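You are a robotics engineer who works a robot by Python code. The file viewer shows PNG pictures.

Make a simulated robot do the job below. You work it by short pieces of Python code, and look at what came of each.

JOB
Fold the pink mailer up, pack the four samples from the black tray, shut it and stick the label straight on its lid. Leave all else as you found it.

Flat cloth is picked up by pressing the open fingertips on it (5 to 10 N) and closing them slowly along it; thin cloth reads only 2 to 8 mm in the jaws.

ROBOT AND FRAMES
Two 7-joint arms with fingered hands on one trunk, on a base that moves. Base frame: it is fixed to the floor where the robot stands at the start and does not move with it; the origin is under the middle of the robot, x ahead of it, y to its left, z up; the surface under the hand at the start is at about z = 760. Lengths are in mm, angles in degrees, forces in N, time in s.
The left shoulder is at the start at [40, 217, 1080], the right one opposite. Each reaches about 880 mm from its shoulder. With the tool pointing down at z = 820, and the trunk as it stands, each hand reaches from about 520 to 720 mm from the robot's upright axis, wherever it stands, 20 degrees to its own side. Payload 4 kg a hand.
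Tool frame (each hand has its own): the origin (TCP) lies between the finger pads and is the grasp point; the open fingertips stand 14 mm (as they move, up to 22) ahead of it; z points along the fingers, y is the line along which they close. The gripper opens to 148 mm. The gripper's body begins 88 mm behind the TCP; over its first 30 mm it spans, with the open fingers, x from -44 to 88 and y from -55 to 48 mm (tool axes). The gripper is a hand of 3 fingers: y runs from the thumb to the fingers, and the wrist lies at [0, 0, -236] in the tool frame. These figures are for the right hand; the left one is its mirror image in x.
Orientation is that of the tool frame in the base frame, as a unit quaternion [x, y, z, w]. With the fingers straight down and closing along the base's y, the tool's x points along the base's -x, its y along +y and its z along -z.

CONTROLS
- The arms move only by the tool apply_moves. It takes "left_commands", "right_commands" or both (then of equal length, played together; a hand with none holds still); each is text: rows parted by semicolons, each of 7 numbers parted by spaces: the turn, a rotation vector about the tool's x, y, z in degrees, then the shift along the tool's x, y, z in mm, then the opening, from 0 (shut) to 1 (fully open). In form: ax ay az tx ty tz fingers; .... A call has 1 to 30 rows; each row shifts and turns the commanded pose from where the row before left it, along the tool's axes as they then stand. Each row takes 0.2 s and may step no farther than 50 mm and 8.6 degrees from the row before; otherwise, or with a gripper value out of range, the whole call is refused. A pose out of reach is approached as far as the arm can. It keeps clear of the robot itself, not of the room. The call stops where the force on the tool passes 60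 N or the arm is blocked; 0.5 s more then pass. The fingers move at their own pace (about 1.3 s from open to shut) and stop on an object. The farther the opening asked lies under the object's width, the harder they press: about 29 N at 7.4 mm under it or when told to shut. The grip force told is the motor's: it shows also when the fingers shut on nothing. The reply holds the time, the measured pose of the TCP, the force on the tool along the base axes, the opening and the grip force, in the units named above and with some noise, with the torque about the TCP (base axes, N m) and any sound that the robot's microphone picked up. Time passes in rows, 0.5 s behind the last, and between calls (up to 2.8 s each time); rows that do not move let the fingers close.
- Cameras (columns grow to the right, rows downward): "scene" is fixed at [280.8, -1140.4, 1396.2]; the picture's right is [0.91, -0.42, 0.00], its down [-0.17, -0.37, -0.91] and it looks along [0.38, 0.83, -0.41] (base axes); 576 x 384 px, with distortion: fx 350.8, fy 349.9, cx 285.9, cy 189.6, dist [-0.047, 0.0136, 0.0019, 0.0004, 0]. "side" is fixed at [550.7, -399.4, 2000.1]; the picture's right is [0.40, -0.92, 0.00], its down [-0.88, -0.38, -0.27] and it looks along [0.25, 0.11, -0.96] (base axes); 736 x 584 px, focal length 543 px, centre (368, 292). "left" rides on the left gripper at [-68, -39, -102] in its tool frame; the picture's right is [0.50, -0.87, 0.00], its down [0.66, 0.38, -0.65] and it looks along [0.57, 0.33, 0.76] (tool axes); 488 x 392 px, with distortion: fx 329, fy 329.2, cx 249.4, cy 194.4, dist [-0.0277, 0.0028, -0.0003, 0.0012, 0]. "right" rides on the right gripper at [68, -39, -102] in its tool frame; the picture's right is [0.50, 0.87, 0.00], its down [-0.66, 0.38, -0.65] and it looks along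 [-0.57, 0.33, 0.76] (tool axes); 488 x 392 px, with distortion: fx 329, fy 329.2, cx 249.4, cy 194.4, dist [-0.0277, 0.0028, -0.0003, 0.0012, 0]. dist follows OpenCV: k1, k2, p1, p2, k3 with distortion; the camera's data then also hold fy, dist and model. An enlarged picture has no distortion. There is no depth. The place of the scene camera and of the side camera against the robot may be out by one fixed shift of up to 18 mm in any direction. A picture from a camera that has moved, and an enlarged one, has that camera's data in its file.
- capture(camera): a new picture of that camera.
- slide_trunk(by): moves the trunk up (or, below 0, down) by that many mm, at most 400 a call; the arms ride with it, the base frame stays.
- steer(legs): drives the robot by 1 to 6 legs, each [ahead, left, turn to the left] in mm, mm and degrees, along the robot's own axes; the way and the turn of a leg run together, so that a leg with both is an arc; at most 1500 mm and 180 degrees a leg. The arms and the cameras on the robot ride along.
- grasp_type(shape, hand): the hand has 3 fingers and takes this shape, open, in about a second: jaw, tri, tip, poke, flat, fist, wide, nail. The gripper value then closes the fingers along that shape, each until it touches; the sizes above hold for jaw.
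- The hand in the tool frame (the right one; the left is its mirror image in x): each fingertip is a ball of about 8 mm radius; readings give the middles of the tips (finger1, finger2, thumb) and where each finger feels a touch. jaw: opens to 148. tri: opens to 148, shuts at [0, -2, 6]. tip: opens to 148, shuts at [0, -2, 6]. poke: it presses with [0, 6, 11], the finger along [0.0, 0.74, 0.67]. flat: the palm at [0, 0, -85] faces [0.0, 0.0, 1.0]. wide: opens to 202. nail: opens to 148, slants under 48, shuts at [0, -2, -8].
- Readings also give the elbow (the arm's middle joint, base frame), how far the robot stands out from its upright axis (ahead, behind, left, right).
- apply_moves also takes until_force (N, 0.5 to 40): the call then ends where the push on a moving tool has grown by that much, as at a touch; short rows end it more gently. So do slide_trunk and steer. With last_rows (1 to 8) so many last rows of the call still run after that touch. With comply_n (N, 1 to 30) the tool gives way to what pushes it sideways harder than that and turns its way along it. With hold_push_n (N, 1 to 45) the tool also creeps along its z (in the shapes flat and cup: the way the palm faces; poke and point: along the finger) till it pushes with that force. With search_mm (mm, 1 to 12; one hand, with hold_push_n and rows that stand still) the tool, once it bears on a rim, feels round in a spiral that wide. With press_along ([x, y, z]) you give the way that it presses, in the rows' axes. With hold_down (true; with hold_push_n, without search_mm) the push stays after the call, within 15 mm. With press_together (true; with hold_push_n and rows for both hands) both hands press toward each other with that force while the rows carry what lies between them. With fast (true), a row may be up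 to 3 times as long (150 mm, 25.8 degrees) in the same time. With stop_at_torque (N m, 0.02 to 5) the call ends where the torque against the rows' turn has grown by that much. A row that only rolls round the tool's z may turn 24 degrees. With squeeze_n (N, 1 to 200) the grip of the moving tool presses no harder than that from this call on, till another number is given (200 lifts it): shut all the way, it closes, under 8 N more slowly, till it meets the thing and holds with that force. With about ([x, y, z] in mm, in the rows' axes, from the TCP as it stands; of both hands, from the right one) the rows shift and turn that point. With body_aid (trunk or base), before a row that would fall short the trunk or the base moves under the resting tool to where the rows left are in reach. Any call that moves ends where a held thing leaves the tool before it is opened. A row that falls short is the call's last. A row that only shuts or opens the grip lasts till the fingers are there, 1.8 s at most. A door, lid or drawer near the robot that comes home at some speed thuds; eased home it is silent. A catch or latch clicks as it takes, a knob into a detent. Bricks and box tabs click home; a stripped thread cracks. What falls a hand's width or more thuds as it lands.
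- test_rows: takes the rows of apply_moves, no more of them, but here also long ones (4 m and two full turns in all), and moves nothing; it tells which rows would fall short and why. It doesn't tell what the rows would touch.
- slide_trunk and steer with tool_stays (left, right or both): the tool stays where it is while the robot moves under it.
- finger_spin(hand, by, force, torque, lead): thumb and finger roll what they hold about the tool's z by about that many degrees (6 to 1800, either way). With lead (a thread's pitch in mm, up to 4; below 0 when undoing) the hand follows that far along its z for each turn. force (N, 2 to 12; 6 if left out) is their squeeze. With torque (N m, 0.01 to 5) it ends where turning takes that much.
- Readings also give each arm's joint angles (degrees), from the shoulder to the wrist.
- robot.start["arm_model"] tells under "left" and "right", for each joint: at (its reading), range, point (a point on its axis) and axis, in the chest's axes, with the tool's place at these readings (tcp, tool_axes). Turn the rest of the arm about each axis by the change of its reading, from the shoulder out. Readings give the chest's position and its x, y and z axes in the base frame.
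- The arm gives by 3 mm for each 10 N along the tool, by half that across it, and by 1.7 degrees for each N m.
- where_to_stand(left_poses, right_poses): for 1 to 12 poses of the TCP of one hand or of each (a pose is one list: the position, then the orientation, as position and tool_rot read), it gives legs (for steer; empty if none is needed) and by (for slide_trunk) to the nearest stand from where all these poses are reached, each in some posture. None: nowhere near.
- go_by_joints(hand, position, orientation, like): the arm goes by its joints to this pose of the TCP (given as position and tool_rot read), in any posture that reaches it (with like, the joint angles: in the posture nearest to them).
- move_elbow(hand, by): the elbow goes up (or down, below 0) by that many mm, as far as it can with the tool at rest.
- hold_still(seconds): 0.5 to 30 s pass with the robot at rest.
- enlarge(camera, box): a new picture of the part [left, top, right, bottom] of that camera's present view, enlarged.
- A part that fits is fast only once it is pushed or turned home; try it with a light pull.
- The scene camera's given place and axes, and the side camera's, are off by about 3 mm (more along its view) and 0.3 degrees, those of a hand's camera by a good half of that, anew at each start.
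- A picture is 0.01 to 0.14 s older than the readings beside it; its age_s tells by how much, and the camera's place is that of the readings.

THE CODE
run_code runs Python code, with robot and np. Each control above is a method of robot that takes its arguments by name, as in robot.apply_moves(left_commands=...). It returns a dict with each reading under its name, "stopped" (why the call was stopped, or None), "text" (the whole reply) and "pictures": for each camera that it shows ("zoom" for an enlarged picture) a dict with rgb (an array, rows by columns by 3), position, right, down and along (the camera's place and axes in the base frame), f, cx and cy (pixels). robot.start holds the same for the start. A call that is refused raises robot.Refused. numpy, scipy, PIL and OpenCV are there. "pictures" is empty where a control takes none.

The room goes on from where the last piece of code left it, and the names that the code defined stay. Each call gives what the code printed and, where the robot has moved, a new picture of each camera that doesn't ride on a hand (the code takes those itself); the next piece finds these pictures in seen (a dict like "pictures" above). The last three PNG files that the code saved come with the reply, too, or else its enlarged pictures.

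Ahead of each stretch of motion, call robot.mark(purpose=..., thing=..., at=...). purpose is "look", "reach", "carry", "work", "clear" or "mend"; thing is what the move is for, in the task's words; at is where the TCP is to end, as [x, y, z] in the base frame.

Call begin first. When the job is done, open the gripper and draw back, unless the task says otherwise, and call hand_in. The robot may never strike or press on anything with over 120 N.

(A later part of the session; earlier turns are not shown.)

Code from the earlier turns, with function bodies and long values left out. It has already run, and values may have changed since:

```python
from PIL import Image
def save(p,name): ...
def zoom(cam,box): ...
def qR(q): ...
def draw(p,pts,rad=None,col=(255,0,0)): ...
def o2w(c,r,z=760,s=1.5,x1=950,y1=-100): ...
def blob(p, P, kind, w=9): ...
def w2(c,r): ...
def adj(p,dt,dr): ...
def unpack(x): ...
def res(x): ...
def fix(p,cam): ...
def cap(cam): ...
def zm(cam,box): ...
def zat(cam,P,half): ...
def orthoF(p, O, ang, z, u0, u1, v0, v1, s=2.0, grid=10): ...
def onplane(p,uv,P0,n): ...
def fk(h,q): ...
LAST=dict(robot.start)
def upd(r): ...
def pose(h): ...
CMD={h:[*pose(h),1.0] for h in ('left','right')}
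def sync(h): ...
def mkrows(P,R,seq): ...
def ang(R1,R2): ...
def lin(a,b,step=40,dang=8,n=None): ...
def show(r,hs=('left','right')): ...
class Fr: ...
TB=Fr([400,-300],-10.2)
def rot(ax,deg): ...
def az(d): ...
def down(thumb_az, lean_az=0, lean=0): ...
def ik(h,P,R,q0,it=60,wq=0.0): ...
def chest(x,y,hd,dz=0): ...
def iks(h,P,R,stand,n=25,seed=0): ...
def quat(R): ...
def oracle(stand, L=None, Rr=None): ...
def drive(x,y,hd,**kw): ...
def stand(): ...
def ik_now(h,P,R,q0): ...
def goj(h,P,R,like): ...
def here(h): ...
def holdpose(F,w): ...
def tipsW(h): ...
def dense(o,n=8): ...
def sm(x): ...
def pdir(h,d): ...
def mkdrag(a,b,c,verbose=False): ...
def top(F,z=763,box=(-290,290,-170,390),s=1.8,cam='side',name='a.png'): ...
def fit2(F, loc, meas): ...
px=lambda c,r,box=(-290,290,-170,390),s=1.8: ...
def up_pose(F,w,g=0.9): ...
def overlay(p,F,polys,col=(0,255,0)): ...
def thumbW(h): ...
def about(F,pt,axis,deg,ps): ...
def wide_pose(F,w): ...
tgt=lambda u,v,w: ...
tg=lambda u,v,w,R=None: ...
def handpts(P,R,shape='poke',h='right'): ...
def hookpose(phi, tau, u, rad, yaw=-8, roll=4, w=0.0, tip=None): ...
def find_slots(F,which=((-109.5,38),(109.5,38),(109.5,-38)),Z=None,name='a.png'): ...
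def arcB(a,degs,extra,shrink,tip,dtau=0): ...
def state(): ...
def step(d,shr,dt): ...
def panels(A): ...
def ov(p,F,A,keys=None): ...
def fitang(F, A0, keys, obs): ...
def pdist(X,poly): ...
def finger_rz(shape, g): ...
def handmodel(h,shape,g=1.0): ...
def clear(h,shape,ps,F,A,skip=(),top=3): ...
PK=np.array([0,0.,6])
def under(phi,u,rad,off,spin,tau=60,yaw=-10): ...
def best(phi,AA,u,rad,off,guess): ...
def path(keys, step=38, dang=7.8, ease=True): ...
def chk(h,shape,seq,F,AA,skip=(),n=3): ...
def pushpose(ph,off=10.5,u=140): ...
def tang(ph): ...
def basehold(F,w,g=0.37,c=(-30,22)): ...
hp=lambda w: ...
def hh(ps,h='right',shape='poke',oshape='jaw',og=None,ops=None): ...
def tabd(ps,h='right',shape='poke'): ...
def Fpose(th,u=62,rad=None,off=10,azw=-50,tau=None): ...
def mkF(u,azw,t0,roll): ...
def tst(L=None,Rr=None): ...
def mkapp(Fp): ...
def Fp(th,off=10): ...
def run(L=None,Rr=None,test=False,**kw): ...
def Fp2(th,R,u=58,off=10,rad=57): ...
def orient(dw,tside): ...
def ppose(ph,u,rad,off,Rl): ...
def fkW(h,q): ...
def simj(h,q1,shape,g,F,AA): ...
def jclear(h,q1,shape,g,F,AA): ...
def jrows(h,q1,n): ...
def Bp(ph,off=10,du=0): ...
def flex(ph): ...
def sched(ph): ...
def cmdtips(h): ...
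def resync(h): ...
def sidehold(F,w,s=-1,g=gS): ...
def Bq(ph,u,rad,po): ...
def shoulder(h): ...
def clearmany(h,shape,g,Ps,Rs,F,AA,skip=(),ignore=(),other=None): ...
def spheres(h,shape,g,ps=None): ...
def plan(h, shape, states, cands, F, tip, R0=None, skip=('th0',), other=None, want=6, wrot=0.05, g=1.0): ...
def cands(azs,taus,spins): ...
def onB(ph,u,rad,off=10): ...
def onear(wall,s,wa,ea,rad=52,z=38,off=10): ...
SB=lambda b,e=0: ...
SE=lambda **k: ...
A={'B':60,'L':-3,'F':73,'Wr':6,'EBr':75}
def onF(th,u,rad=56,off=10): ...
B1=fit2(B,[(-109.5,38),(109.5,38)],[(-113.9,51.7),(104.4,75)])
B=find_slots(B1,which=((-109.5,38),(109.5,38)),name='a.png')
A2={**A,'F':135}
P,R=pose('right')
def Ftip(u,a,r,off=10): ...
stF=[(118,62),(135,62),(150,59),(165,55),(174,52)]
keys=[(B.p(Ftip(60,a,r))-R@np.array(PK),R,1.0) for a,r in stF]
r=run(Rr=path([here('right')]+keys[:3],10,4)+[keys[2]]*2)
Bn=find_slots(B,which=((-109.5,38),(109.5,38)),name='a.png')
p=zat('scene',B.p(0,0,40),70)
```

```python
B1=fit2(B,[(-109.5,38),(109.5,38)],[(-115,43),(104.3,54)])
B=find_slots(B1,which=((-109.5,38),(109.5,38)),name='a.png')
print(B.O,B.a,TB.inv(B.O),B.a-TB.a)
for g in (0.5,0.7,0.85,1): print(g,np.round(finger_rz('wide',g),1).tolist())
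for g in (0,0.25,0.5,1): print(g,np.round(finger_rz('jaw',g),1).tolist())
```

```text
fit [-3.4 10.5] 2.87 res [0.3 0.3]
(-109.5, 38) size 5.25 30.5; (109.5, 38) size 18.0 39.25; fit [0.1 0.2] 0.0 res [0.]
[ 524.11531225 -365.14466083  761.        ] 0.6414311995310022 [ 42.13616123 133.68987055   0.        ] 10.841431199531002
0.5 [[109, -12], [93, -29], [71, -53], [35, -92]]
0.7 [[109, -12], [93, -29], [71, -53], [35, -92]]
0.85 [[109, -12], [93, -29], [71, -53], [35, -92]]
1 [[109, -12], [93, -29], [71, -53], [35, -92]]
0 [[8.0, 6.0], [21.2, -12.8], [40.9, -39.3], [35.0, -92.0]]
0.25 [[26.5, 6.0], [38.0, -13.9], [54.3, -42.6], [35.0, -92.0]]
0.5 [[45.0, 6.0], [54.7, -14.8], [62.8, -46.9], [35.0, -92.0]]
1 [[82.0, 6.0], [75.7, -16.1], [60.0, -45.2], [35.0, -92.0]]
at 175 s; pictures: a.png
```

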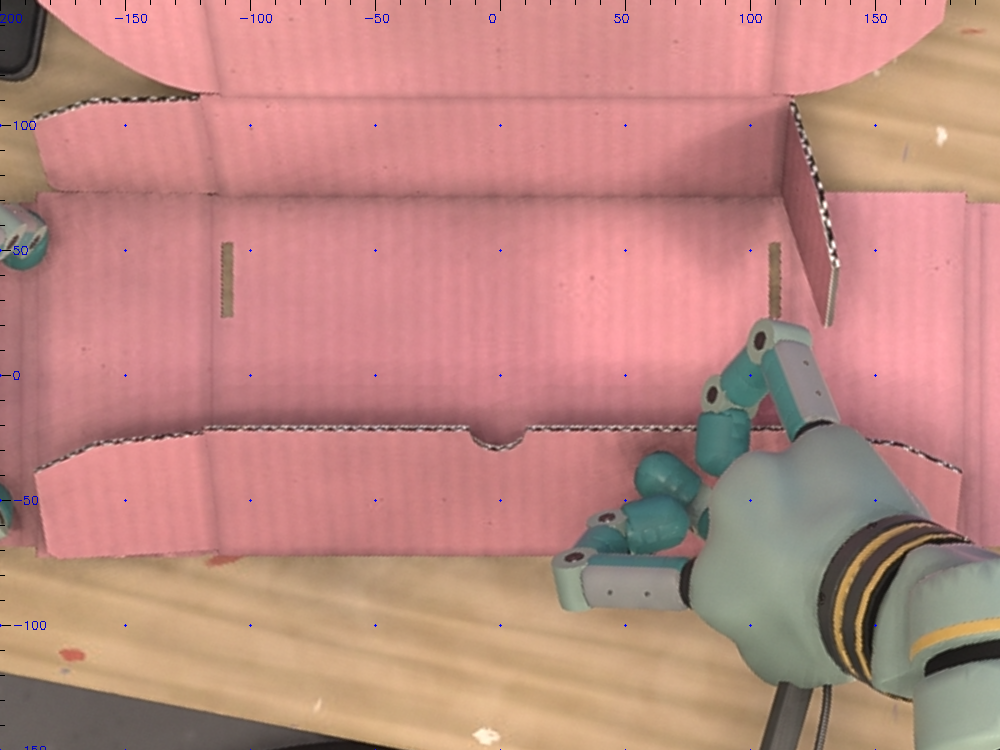

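```python
A={'B':60,'L':-3,'F':73,'Wr':6,'EBr':75}
st=[(onF(112,80,56),SE(F=112)),(onF(86,115,52),SE(F=86)),(onear('F',1,76,8,42,48),SE(F=76,EFr=8))]+[(onear('F',1,wa,ea,45,48),SE(F=wa,EFr=ea)) for wa,ea in ((80,35),(78,65),(75,95),(73,128))]+[(onear('F',1,73,80,48,48),SE(F=73,EFr=80)),(onear('F',1,73,55,62,50),SE(F=73,EFr=66))]
P,R=pose('right')
for T,AA in st: print(T.round(),clear('right','poke',(B.p(T)-R@np.array(PK),R,1),B,AA,skip=('th0',),top=2))
def straddle(h,F,tau,r,depth,w,vc=0,zt=None):
    # pair tips at u=+-(113-depth), height w; hand comes from its own side
    s=1 if h=='right' else -1; t=np.radians(tau); R=F.R(orient([s*np.cos(t),0,np.sin(t)],[0,0,1]))
    zt=np.interp(r,[82,97,109],[6,-2,-12]) if zt is None else zt
    return (F.p(s*(113-depth),vc,w)-R@np.array([0,r/2,zt]),R,(r-8)/101)
q0=np.array(LAST['right_joint angles'])
for tau in (10,15,20,25):
    ps=straddle('right',B,tau,109,0,20); print(tau,ps[0].round(),np.linalg.norm(ps[0]-236*ps[1][:,2]-shoulder('right')).round(),ang(R,ps[1]).round(),clear('right','wide',ps,B,SE(EFr=66),skip=('f10','f20')), ik_now('right',ps[0],ps[1],q0))
```

```text
[ 80. -60.  56.] [(12.4, 'th1.0', 'F'), (13.4, 'f20.0', 'F')]
[115. -86.  52.] [(7.1, 'f20.0', 'EFr'), (8.9, 'th1.0', 'EFr')]
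[156. -88.  46.] [(9.3, 'th1.0', 'EFr'), (11.3, 'f20.0', 'EFr')]
[156. -63.  51.] [(15.2, 'th1.0', 'EFr'), (16.8, 'f20.0', 'EFr')]
[141. -46.  55.] [(16.0, 'f10.0', 'EFr'), (16.5, 'f10.5', 'EFr')]
[119. -40.  59.] [(13.3, 'th1.0', 'EFr'), (15.1, 'f10.0', 'EFr')]
[ 93. -46.  59.] [(5.6, 'th1.0', 'EFr'), (11.9, 'th1.5', 'EFr')]
[131. -42.  60.] [(15.3, 'th1.0', 'EFr'), (15.7, 'f10.0', 'EFr')]
[157. -44.  61.] [(24.0, 'f10.5', 'EFr'), (25.6, 'f11.0', 'EFr')]
10 [ 525. -457.  833.] 598.0 149.0 [(0.8, 'f11.0', 'EBr'), (1.7, 'f21.0', 'EFr'), (3.4, 'f21.0', 'F')] (array([  50.70576086,   30.20960407,  -41.79100812,   57.62243069,
        162.        , -105.20993856,  124.81886116]), np.float64(0.265690745678287))
15 [ 525. -452.  831.] 589.0 147.0 [(-0.3, 'f11.0', 'EBr'), (0.7, 'f21.0', 'EFr'), (2.4, 'f21.0', 'F')] (array([ 54.93188577,  33.76153536, -52.5112704 ,  61.60287992,
       162.        , -97.18357994, 121.49316936]), np.float64(0.28176924779279583))
20 [ 525. -448.  828.] 580.0 146.0 [(-1.5, 'f11.0', 'EBr'), (-0.5, 'f21.0', 'EFr'), (1.3, 'f21.0', 'F')] (array([ 60.19091666,  36.49848997, -63.25276853,  65.20071542,
       162.        , -89.85146201, 118.8333666 ]), np.float64(0.2571024295759081))
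25 [ 525. -444.  825.] 572.0 145.0 [(-2.9, 'f11.0', 'EBr'), (-1.7, 'f21.0', 'EFr'), (0.2, 'f21.0', 'F')] (array([ 66.275596  ,  38.29182969, -74.05205914,  68.45581532,
       162.        , -83.101928  , 116.73655938]), np.float64(0.2936618554243348))
at 175 s; pictures: none, as the robot has not moved
```

```python
def rzw(r): return np.interp(r,[82,97,109],[6,-2,-12])
def frz(shape,g):
    if shape=='wide':
        r=8+101*g
        if r<=82: return finger_rz0('jaw',(r-8)/74)
        f=(r-82)/27; a=np.array(finger_rz0('jaw',1.0),float); b=np.array(finger_rz0('wide',1),float); return [tuple(x) for x in a*(1-f)+b*f]
    return finger_rz0(shape,g)
if 'finger_rz0' not in globals(): finger_rz0=finger_rz
finger_rz=frz
def straddle(h,F,tau,r,depth,w,vc=0,roll=120):
    s=1 if h=='right' else -1; t=np.radians(tau); R=F.R(orient([s*np.cos(t),0,np.sin(t)],[0,0,1]))
    return (F.p(s*(113-depth),vc,w)-R@np.array([0,r/2,rzw(r)]),R@rot([0,0,1],roll),(r-8)/101)
for roll in (120,-120):
    ps=straddle('right',B,15,109,0,20,roll=roll); print(roll,ang(R,ps[1]).round(),'thumb dir',(B.M.T@-ps[1][:,1]).round(2))
roll=min((120,-120),key=lambda x:ang(R,straddle('right',B,15,109,0,20,roll=x)[1]))
pre=straddle('right',B,15,109,-55,32,roll=roll); S0=straddle('right',B,15,109,0,20,roll=roll)
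ks=[(B.p(T)-R@np.array(PK),R,1.0) for T,AA in st]
print(resync('right'))
seq=path([here('right')]+ks[:7],14,6); seq2=path([ks[6],ks[7],ks[8],pre],25,8)
print(len(seq),len(seq2),tst(Rr=seq+seq2+lin(pre,S0)))
chk('right','poke',seq2[2:],B,SE(EFr=66)); print(clear('right','wide',pre,B,SE(EFr=66)))
print(robot.test_rows(right_commands=';'.join(mkrows(CMD['right'][0],CMD['right'][1],[ks[8],pre,S0])))['text'][:1500])
```

```text
120 104.0 thumb dir [ 0.13  0.87 -0.48]
-120 52.0 thumb dir [ 0.13 -0.87 -0.48]
[ 0.8  1.6 -4.5]
17 10 OK
clearance [(1.3, 'th0.0', 'EFr', 4), (3.7, 'th0.0', 'EFr', 3), (4.8, 'th0.0', 'EFr', 5)]
[(24.0, 'f20.0', 'table'), (24.0, 'th0.0', 'table'), (27.6, 'f20.0', 'Sr')]
every row is in reach
right fingertips at the last pose, as now bent (base frame): [[525.0, -479.0, 858.0], [542.0, -487.0, 830.0], [529.0, -448.0, 832.0]]
at 175 s; pictures: scene, side
```

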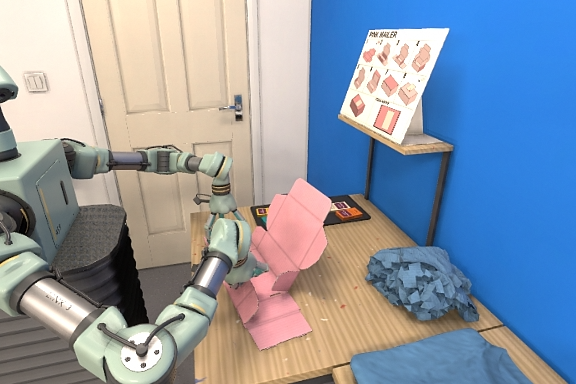

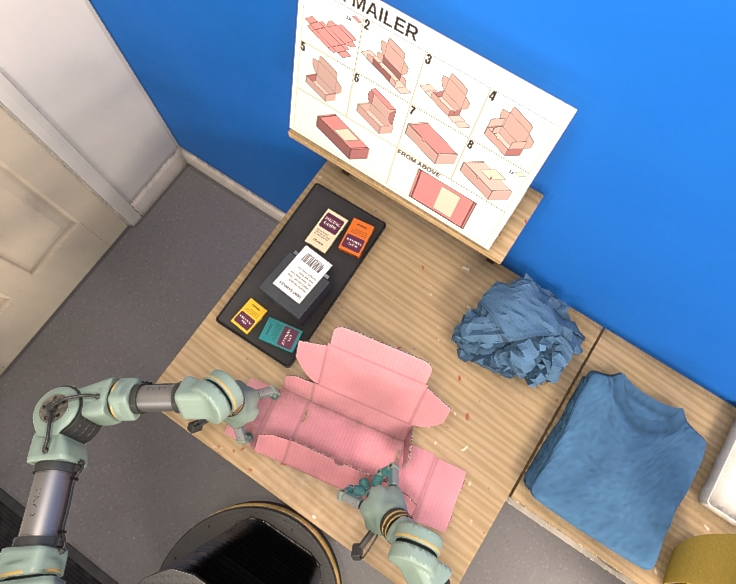

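```python
robot.mark(purpose='work',thing='front right ear of the pink mailer',at=ks[6][0].round().tolist())
r=run(Rr=seq); show(r)
print('tip',B.inv(tipsW('right')[2]).round(1))
Z=top(B,box=(-200,200,-150,150),s=2.5,name='a.png')
p=zat('scene',B.p(60,0,40),60); Image.fromarray(ov(p,B,SE(EFr=128),['F','EFr','EFl','base','EBr'])).save('b.png')
```

```text
stopped: None t 180.3
left P [523.3, -137.9, 776.3] F [2.7, -4.6, 36.5] T [-0.98, 0.5, 0.03] w 99.3 g 0.1 q [68.0, 40.0, -69.0, 102.0, 117.0, -120.0, 10.0]
right P [478.1, -461.8, 825.8] F [0.6, -0.7, 1.2] T [0.02, -0.02, -0.03] w 0.0 g 0.1 q [64.0, 46.0, -62.0, 108.0, 111.0, -87.0, 27.0]
   left_still pressing with : 38
   left_touch : [[-54.1, 24.9, 14.6], [54.9, 27.1, 14.9], None]
   right_touch : [None, None, [4.1, 1.0, 15.2]]
   right joints allow a turn about the tool's z of : [150.0, -210.0]
tip [ 93.8 -45.5  60.3]
at 180 s; pictures: scene, side, a.png, b.png
```

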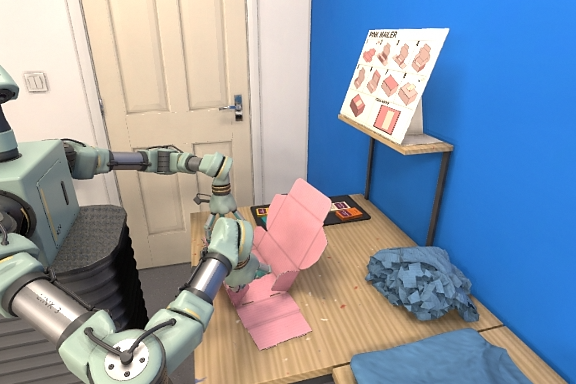

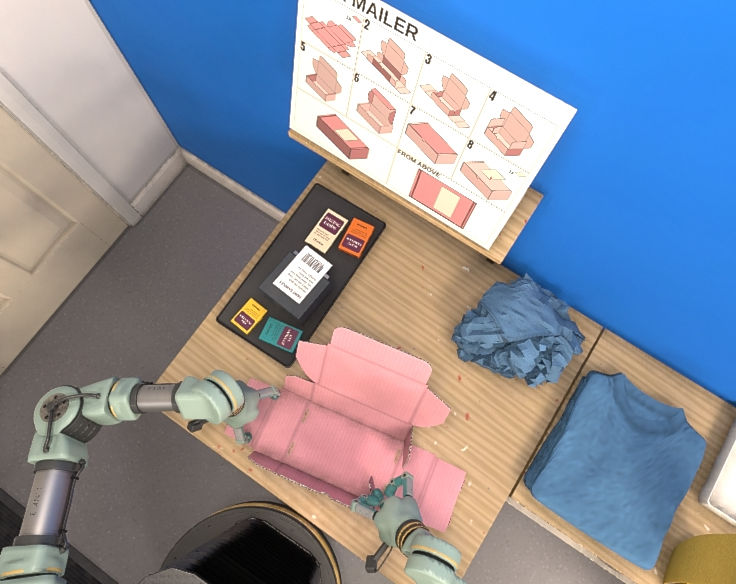

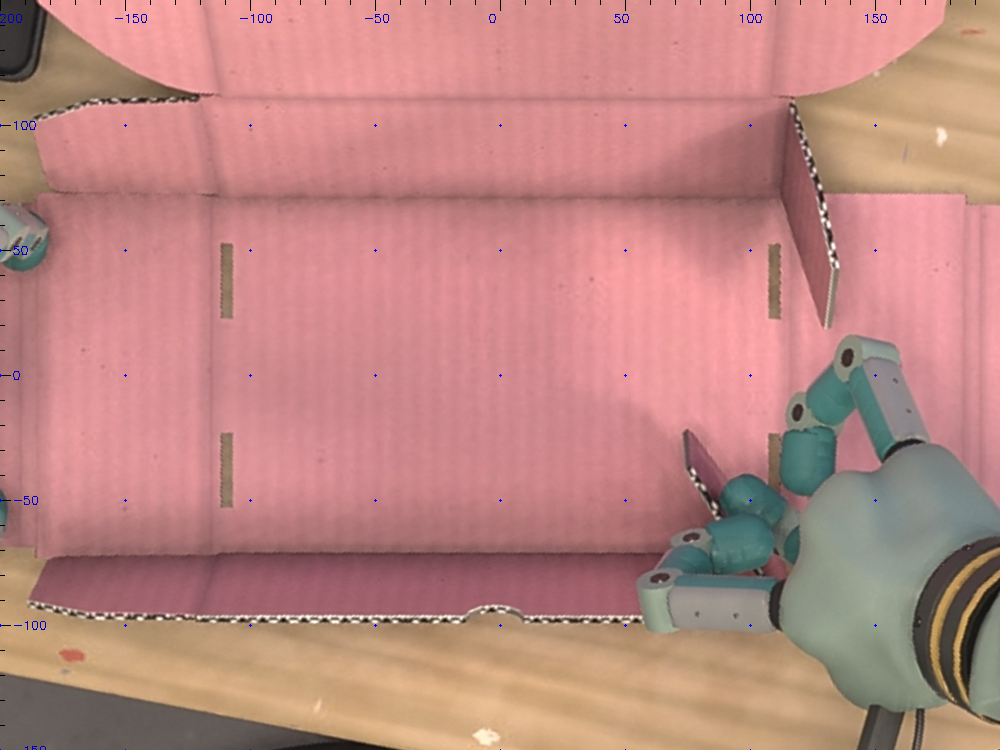

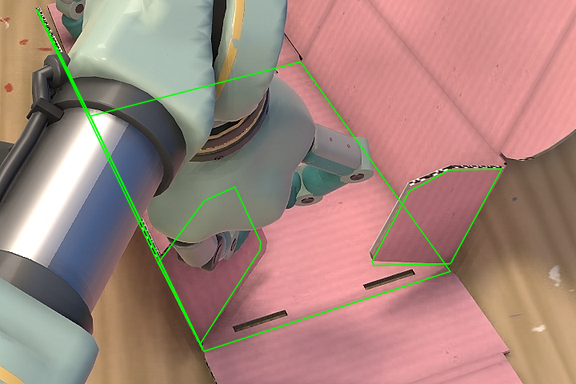

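```python
robot.mark(purpose='reach',thing='front and back walls of the pink mailer',at=S0[0].round().tolist())
r=run(Rr=seq2)
r=upd(robot.grasp_type(shape='wide',hand='right')); show(r)
print([B.inv(t).round(1) for t in tipsW('right')])
Z=top(B,box=(-200,200,-150,150),s=2.5,name='a.png')
p=zat('scene',B.p(100,0,40),60); Image.fromarray(ov(p,B,SE(EFr=66,F=72),['F','EFr','EFl','base','EBr','B'])).save('b.png')
Image.fromarray(ov(cap('right'),B,SE(EFr=66,F=72))).save('c.png')
```

```text
stopped: None t 183.9
left P [523.1, -137.1, 775.7] F [3.0, -3.2, 35.9] T [-0.93, 0.46, -0.21] w 98.7 g 0.1 q [68.0, 40.0, -69.0, 102.0, 117.0, -120.0, 9.0]
right P [525.6, -505.7, 843.3] F [-0.2, -0.4, -0.9] T [-0.02, -0.01, 0.0] w 199.8 g 0.0 q [55.0, 34.0, -43.0, 55.0, 164.0, -112.0, 8.0]
   left_still pressing with : 38
   left_touch : [[-53.3, 24.8, 14.4], [54.4, 26.7, 14.1], None]
   right_touch : [None, None, [-5.2, -113.8, -5.5]]
[array([122.6,  -0.3, 189.7]), array([164.4,  92.7,  33.2]), array([166.1, -91.8,  34. ])]
at 184 s; pictures: scene, side, a.png, b.png, c.png
```

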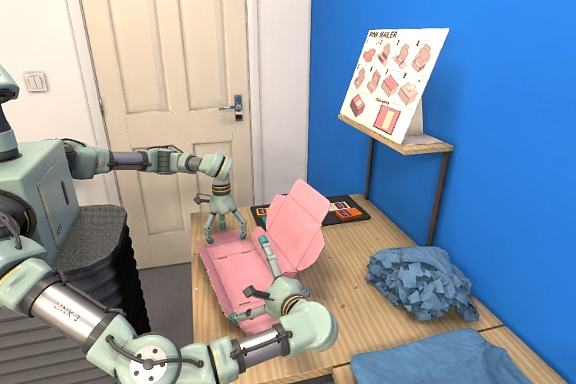

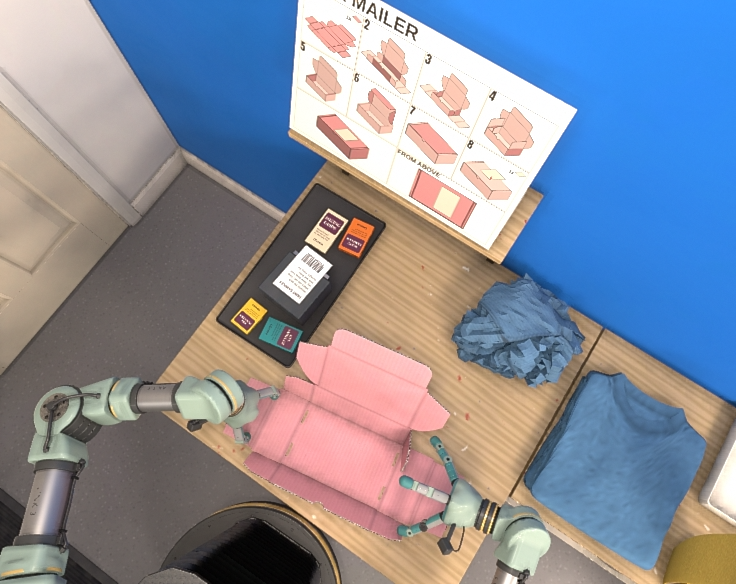

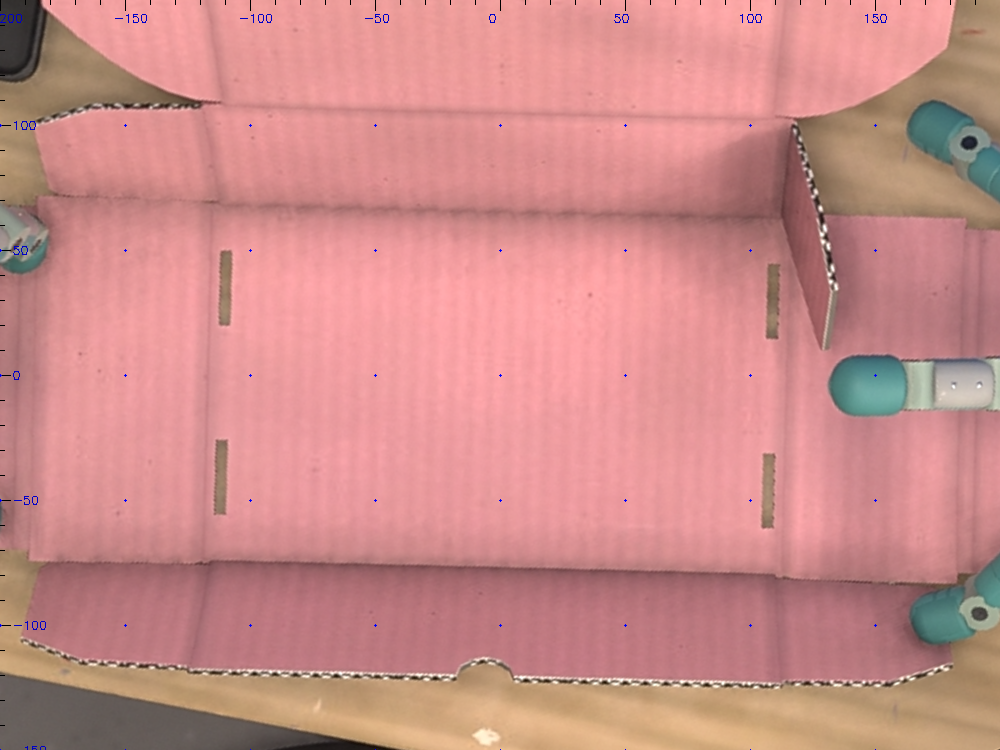

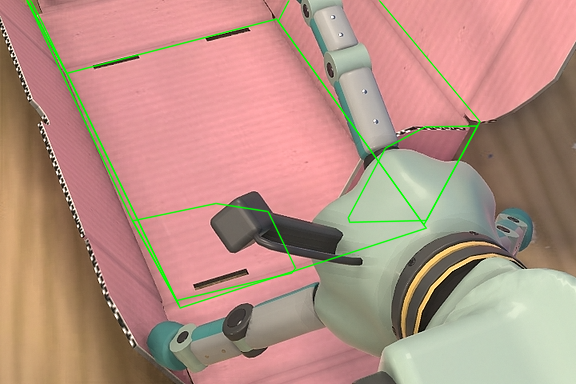

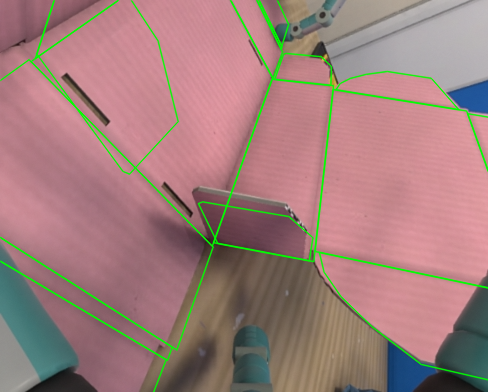

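```python
sync('right'); h0=here('right'); h1=(h0[0]+B.d([32,4,0]),h0[1],1.0)
robot.mark(purpose='mend',thing='front right ear of the pink mailer',at=h1[0].round().tolist())
r=run(Rr=lin(h0,h1,n=3)); show(r)
B=find_slots(Fr(B.p(-1,-5.5,0),B.a-1.4),which=((-109.5,38),(109.5,38),(109.5,-38),(-109.5,-38)),name=None)
print([B.inv(t).round(1) for t in tipsW('right')])
Z=top(B,box=(-200,200,-150,150),s=2.5,name='a.png')
p=zat('scene',B.p(100,0,40),60); Image.fromarray(ov(p,B,SE(EFr=30,F=62),['F','EFr','EFl','base','EBr','B'])).save('b.png')
```

```text
stopped: None t 185.5
left P [524.4, -136.6, 776.9] F [2.7, -1.8, 37.9] T [-0.98, 0.47, -0.41] w 100.2 g 0.1 q [68.0, 40.0, -69.0, 102.0, 117.0, -120.0, 9.0]
right P [530.0, -537.9, 843.4] F [-0.2, -0.2, -0.6] T [0.01, 0.02, -0.01] w 201.6 g 0.0 q [56.0, 31.0, -34.0, 45.0, 164.0, -126.0, 14.0]
   left_still pressing with : 38
   left_touch : [[-55.0, 24.3, 14.9], [54.1, 26.3, 15.5], None]
   right joints allow a turn about the tool's z of : [160.0, -220.0]
(-109.5, 38) size 5.25 30.25; (109.5, 38) size 5.5 30.0; (109.5, -38) size 18.0 39.25; (-109.5, -38) size 5.25 30.5; fit [-0.5  0.3] 0.13 res [0.1 0.2 0.2]
[array([156.6,  13. , 191.3]), array([197.4, 109.2,  32.6]), array([203.8, -80.4,  33.5])]
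at 185 s; pictures: scene, side, a.png, b.png
```

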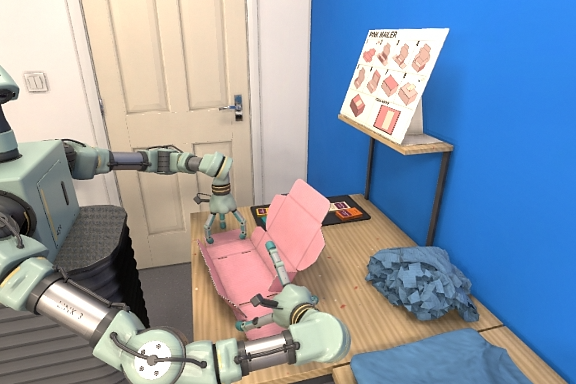

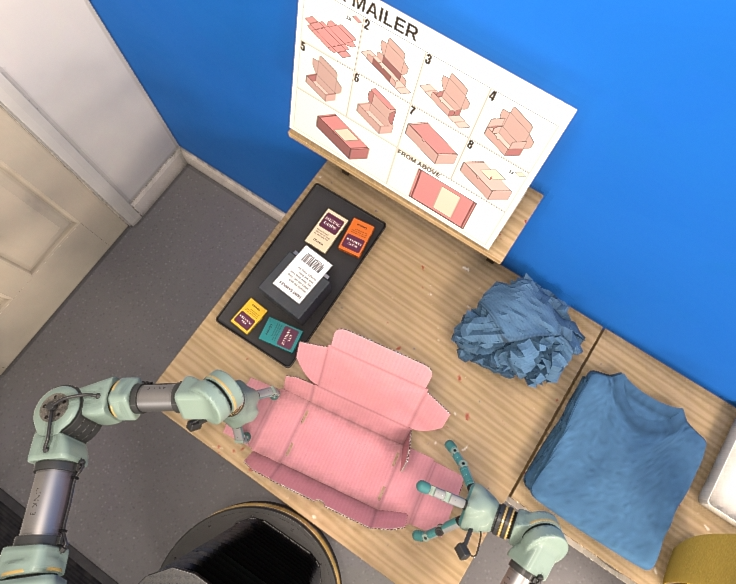

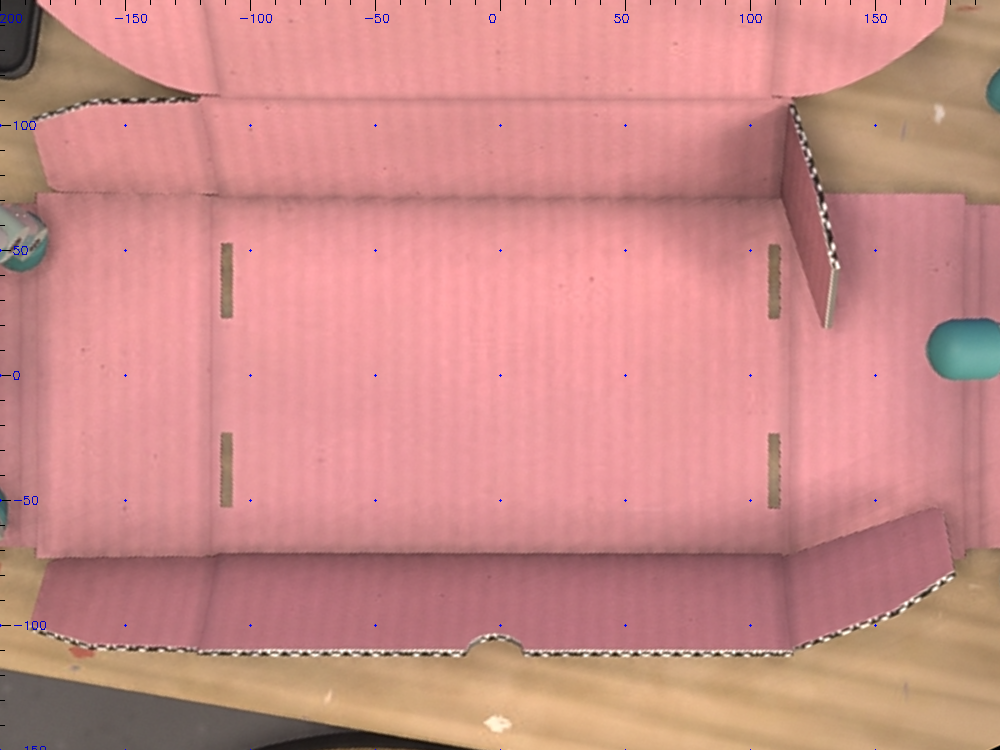

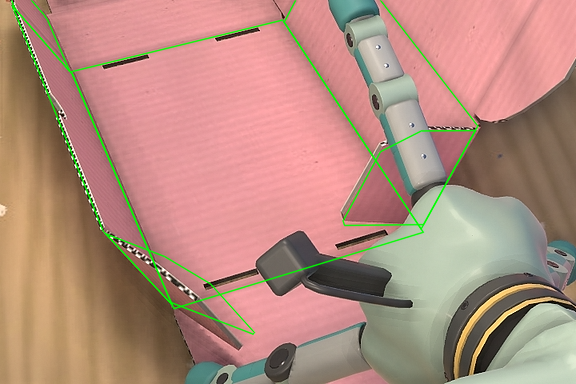

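```python
A={'B':60,'L':-3,'F':60,'Wr':6,'EBr':75,'EFr':20}
def strad2(h,F,Tth,Tf,tau,r,g=None):
    # thumb tip at Tth, rear finger tip towards Tf (both in F); the hand comes from its own side
    s=1 if h=='right' else -1; t=np.radians(tau); Tth=np.array(Tth,float); Tf=np.array(Tf,float)
    e=(Tf-Tth)/np.linalg.norm(Tf-Tth); z=-np.array([s*np.cos(t),0,np.sin(t)]); z-=e*(z@e); z/=np.linalg.norm(z)
    up=np.cross(e,z); up*=np.sign(up[2]); y=0.866*e+0.5*up; Rm=np.array([np.cross(y,z),y,z]).T
    P=(Tth+Tf)/2+up*r/2-z*rzw(r)
    return (F.p(P),F.R(Rm),(r-8)/101 if g is None else g)
S1=strad2('right',B,(140,-89,32),(140,100,22),15,109); S2=strad2('right',B,(116,-90,30),(116,98,16),15,109); S3=strad2('right',B,(108,-90,30),(108,98,16),15,109)
for S in (S1,S2,S3): print(clear('right','wide',S,B,SE(F=78,EFr=40),top=4))
seq=path([here('right'),S1,S2],16,4); print(len(seq),tst(Rr=seq+[S3]))
robot.mark(purpose='reach',thing='front and back walls of the pink mailer',at=S3[0].round().tolist())
r=run(Rr=seq); show(r)
print([B.inv(t).round(1) for t in tipsW('right')])
Z=top(B,box=(0,220,-130,130),s=4,name='a.png')
save(zat('scene',B.p(110,0,30),50),'b.png'); save(cap('right'),'c.png')
```

```text
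[(5.3, 'th2.0', 'EFr'), (7.3, 'th1.5', 'EFr'), (9.5, 'th1.0', 'EFr'), (11.2, 'th0.5', 'EFr')]
[(-9.3, 'th2.0', 'EFr'), (-7.9, 'th2.3', 'EFr'), (-7.0, 'th1.5', 'EFr'), (-4.7, 'th1.0', 'EFr')]
[(-11.8, 'th1.5', 'EFr'), (-9.9, 'th1.0', 'EFr'), (-9.6, 'th2.0', 'EFr'), (-8.1, 'th0.5', 'EFr')]
6 OK
stopped: None t 187.5
left P [523.2, -134.7, 776.1] F [2.7, 0.4, 37.1] T [-0.91, 0.59, -0.49] w 97.9 g 0.1 q [68.0, 40.0, -69.0, 101.0, 117.0, -120.0, 9.0]
right P [525.7, -456.0, 833.0] F [-0.4, -2.1, -0.3] T [-0.1, 0.03, 0.21] w 201.6 g 0.1 q [48.0, 27.0, -29.0, 62.0, 150.0, -112.0, 20.0]
   left_still pressing with : 38
   left_touch : [[-53.2, 26.8, 14.0], [51.8, 25.4, 14.0], None]
   right_touch : [None, None, [1.5, -104.4, -9.6]]
   right joints allow a turn about the tool's z of : [160.0, -230.0]
[array([ 74.5,  16.8, 180.5]), array([118. ,  99.2,  14.9]), array([119.8, -89.9,  30.8])]
at 188 s; pictures: scene, side, a.png, b.png, c.png
```

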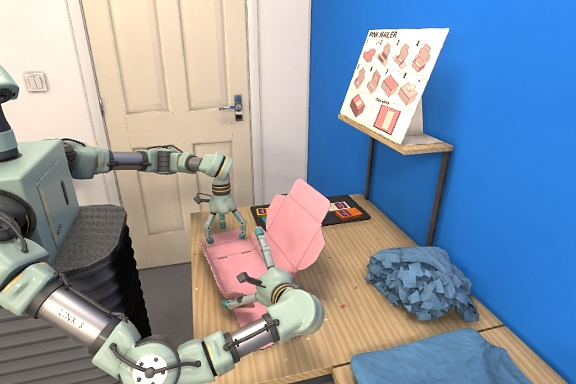

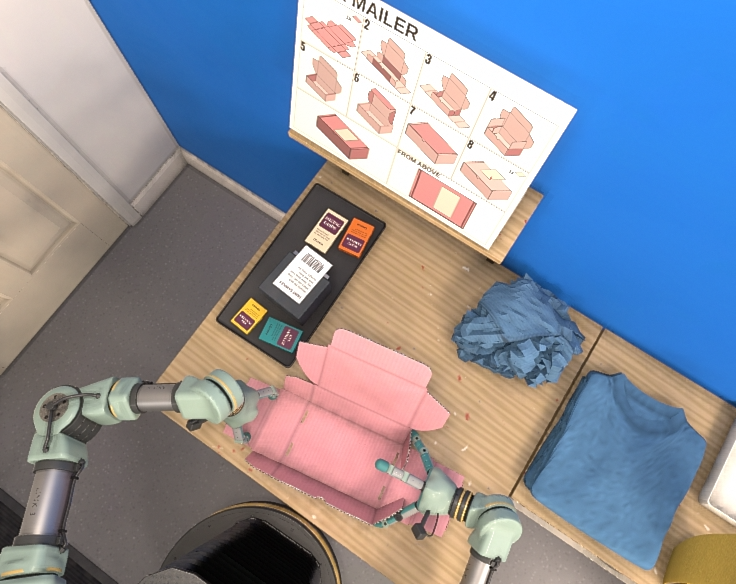

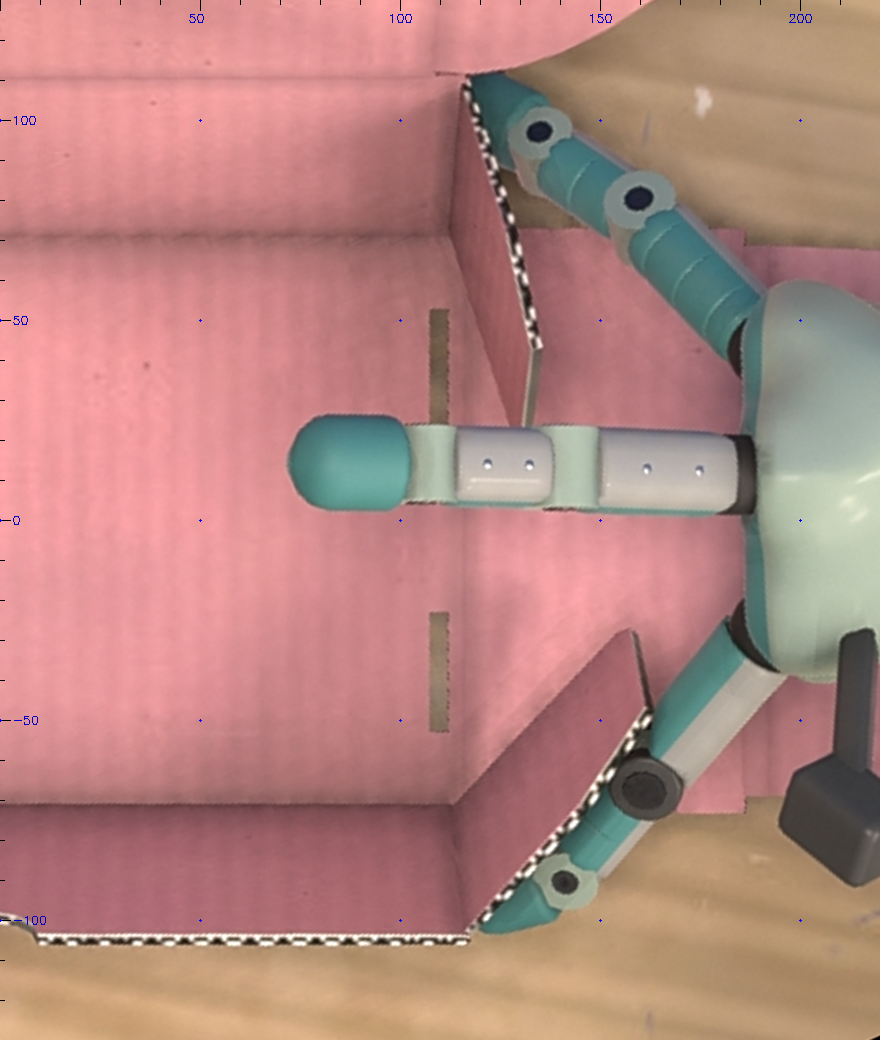

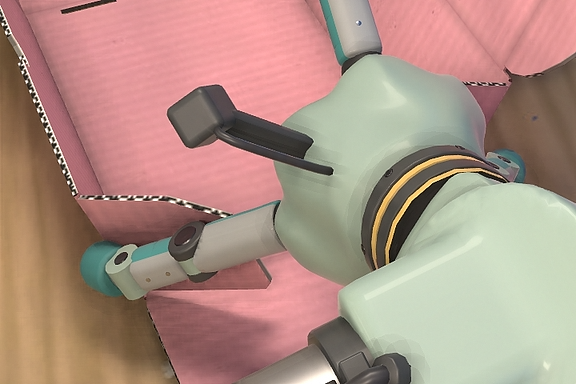

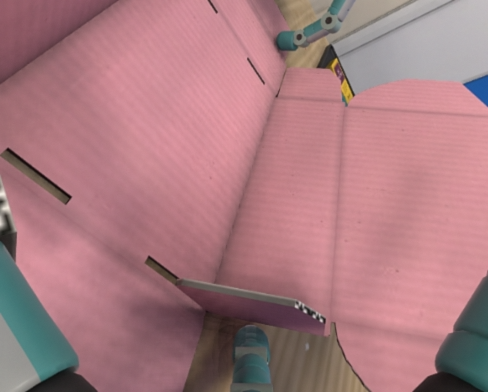

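```python
S3=strad2('right',B,(105,-88,30),(105,100,17),15,109)
print(clear('right','wide',S3,B,SE(F=80,EFr=55),skip=('th',),top=4))
r=run(Rr=lin(here('right'),S3,n=4)+[S3]*2); show(r)
print([B.inv(t).round(1) for t in tipsW('right')])
Z=top(B,box=(0,220,-130,130),s=4,name='a.png')
save(zat('scene',B.p(110,0,30),50),'b.png'); save(zm('right',[150,230,350,390]),'c.png')
```

```text
[(-6.3, 'f21.0', 'EBr'), (-5.4, 'f21.0', 'B'), (-4.7, 'f20.5', 'B'), (-4.7, 'f20.5', 'EBr')]
stopped: None t 189.2
left P [523.3, -135.4, 777.6] F [1.0, 1.7, 37.8] T [-0.88, 0.44, -0.33] w 97.8 g 0.1 q [68.0, 40.0, -69.0, 102.0, 116.0, -120.0, 9.0]
right P [525.6, -445.0, 833.6] F [-1.2, -1.0, -0.8] T [-0.06, 0.03, 0.08] w 201.2 g 0.1 q [47.0, 26.0, -29.0, 63.0, 149.0, -110.0, 20.0]
   left_mean force : [0.94, 1.56, 38.05]
   left_still pressing with : 38
   left_touch : [[-54.6, 25.8, 15.1], [52.2, 24.7, 14.8], None]
   right_mean force : [-1.46, -1.52, -0.44]
   right_touch : [None, None, [-1.4, -100.7, -17.6]]
   right joints allow a turn about the tool's z of : [170.0, -230.0]
[array([ 63.3,  16. , 181.1]), array([106.8,  99.3,  15.9]), array([109.2, -89.8,  30.9])]
at 189 s; pictures: scene, side, a.png, b.png, c.png
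```

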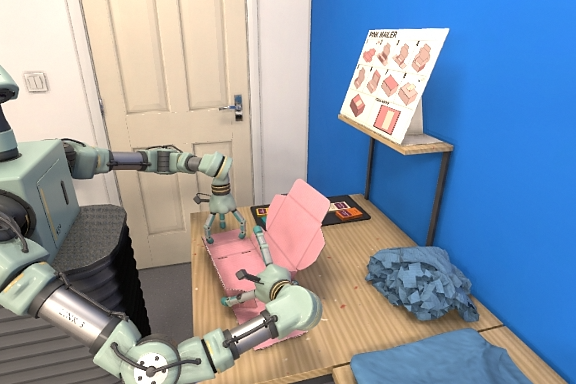

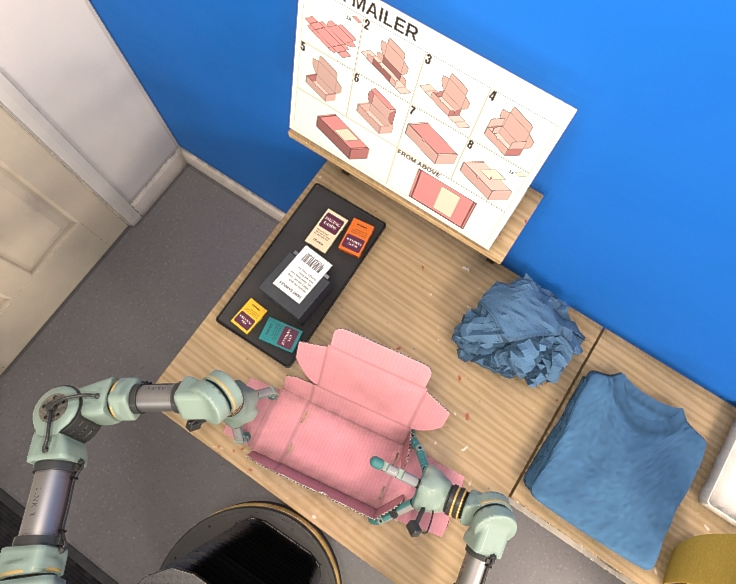

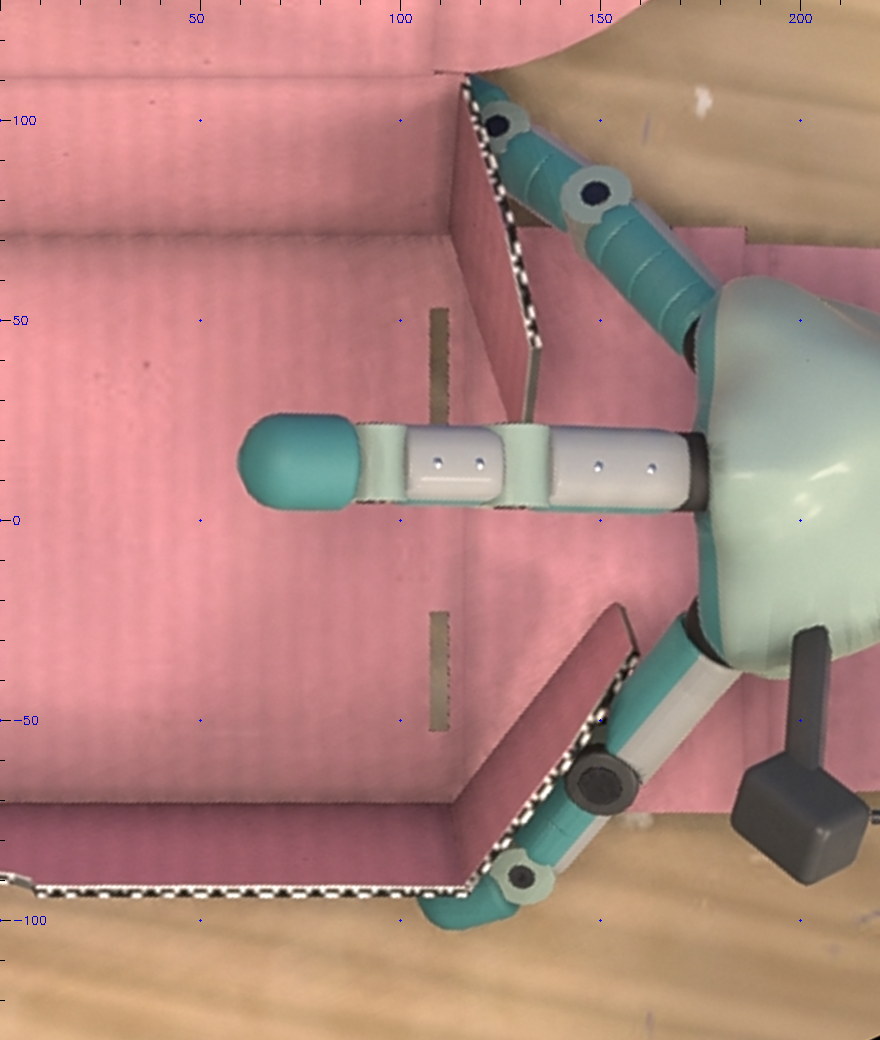

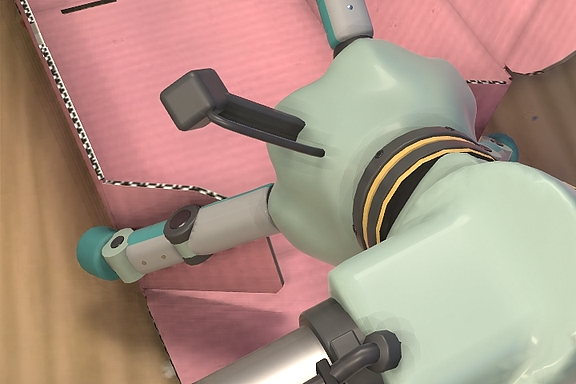

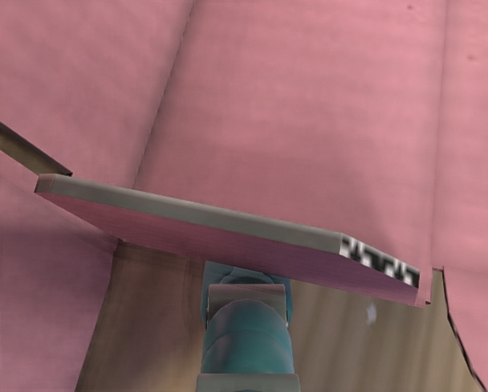

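```python
h0=here('right'); h1=(h0[0]+B.d([4,-4,0]),h0[1],0.83)
robot.mark(purpose='work',thing='front and back walls of the pink mailer',at=h1[0].round().tolist())
r=run(Rr=lin(h0,h1,n=5)+[h1]*3,squeeze_n=18); show(r)
print([B.inv(t).round(1) for t in tipsW('right')])
Z=top(B,box=(-220,220,-130,130),s=2.4,name='a.png')
Image.fromarray(ov(zat('scene',B.p(0,0,60),80),B,SE(B=90,F=90,EFr=45))).save('b.png'); save(cap('right'),'c.png')
```

```text
stopped: None t 191.5
left P [522.9, -135.1, 777.7] F [-0.9, 3.9, 38.2] T [-0.92, 0.34, -0.19] w 98.1 g 0.0 q [68.0, 40.0, -69.0, 102.0, 117.0, -120.0, 9.0]
right P [524.2, -451.3, 835.4] F [-1.0, -4.6, 2.2] T [-0.24, 0.03, 0.12] w 157.3 g 0.4 q [47.0, 27.0, -29.0, 64.0, 150.0, -111.0, 20.0]
   left_mean force : [-0.28, 3.24, 38.13]
   left_still pressing with : 38
   left_touch : [[-53.2, 26.4, 13.5], [52.8, 26.3, 15.1], None]
   right_mean force : [-1.22, -6.32, 2.9]
   right_touch : [None, [-70.4, 37.7, -13.6], [-2.3, -84.4, -11.1]]
   right joints allow a turn about the tool's z of : [170.0, -230.0]
[array([ 61.,  12., 155.]), array([97.4, 81.1, 27.5]), array([ 98.9, -76.5,  35.3])]
at 191 s; pictures: scene, side, a.png, b.png, c.png
```

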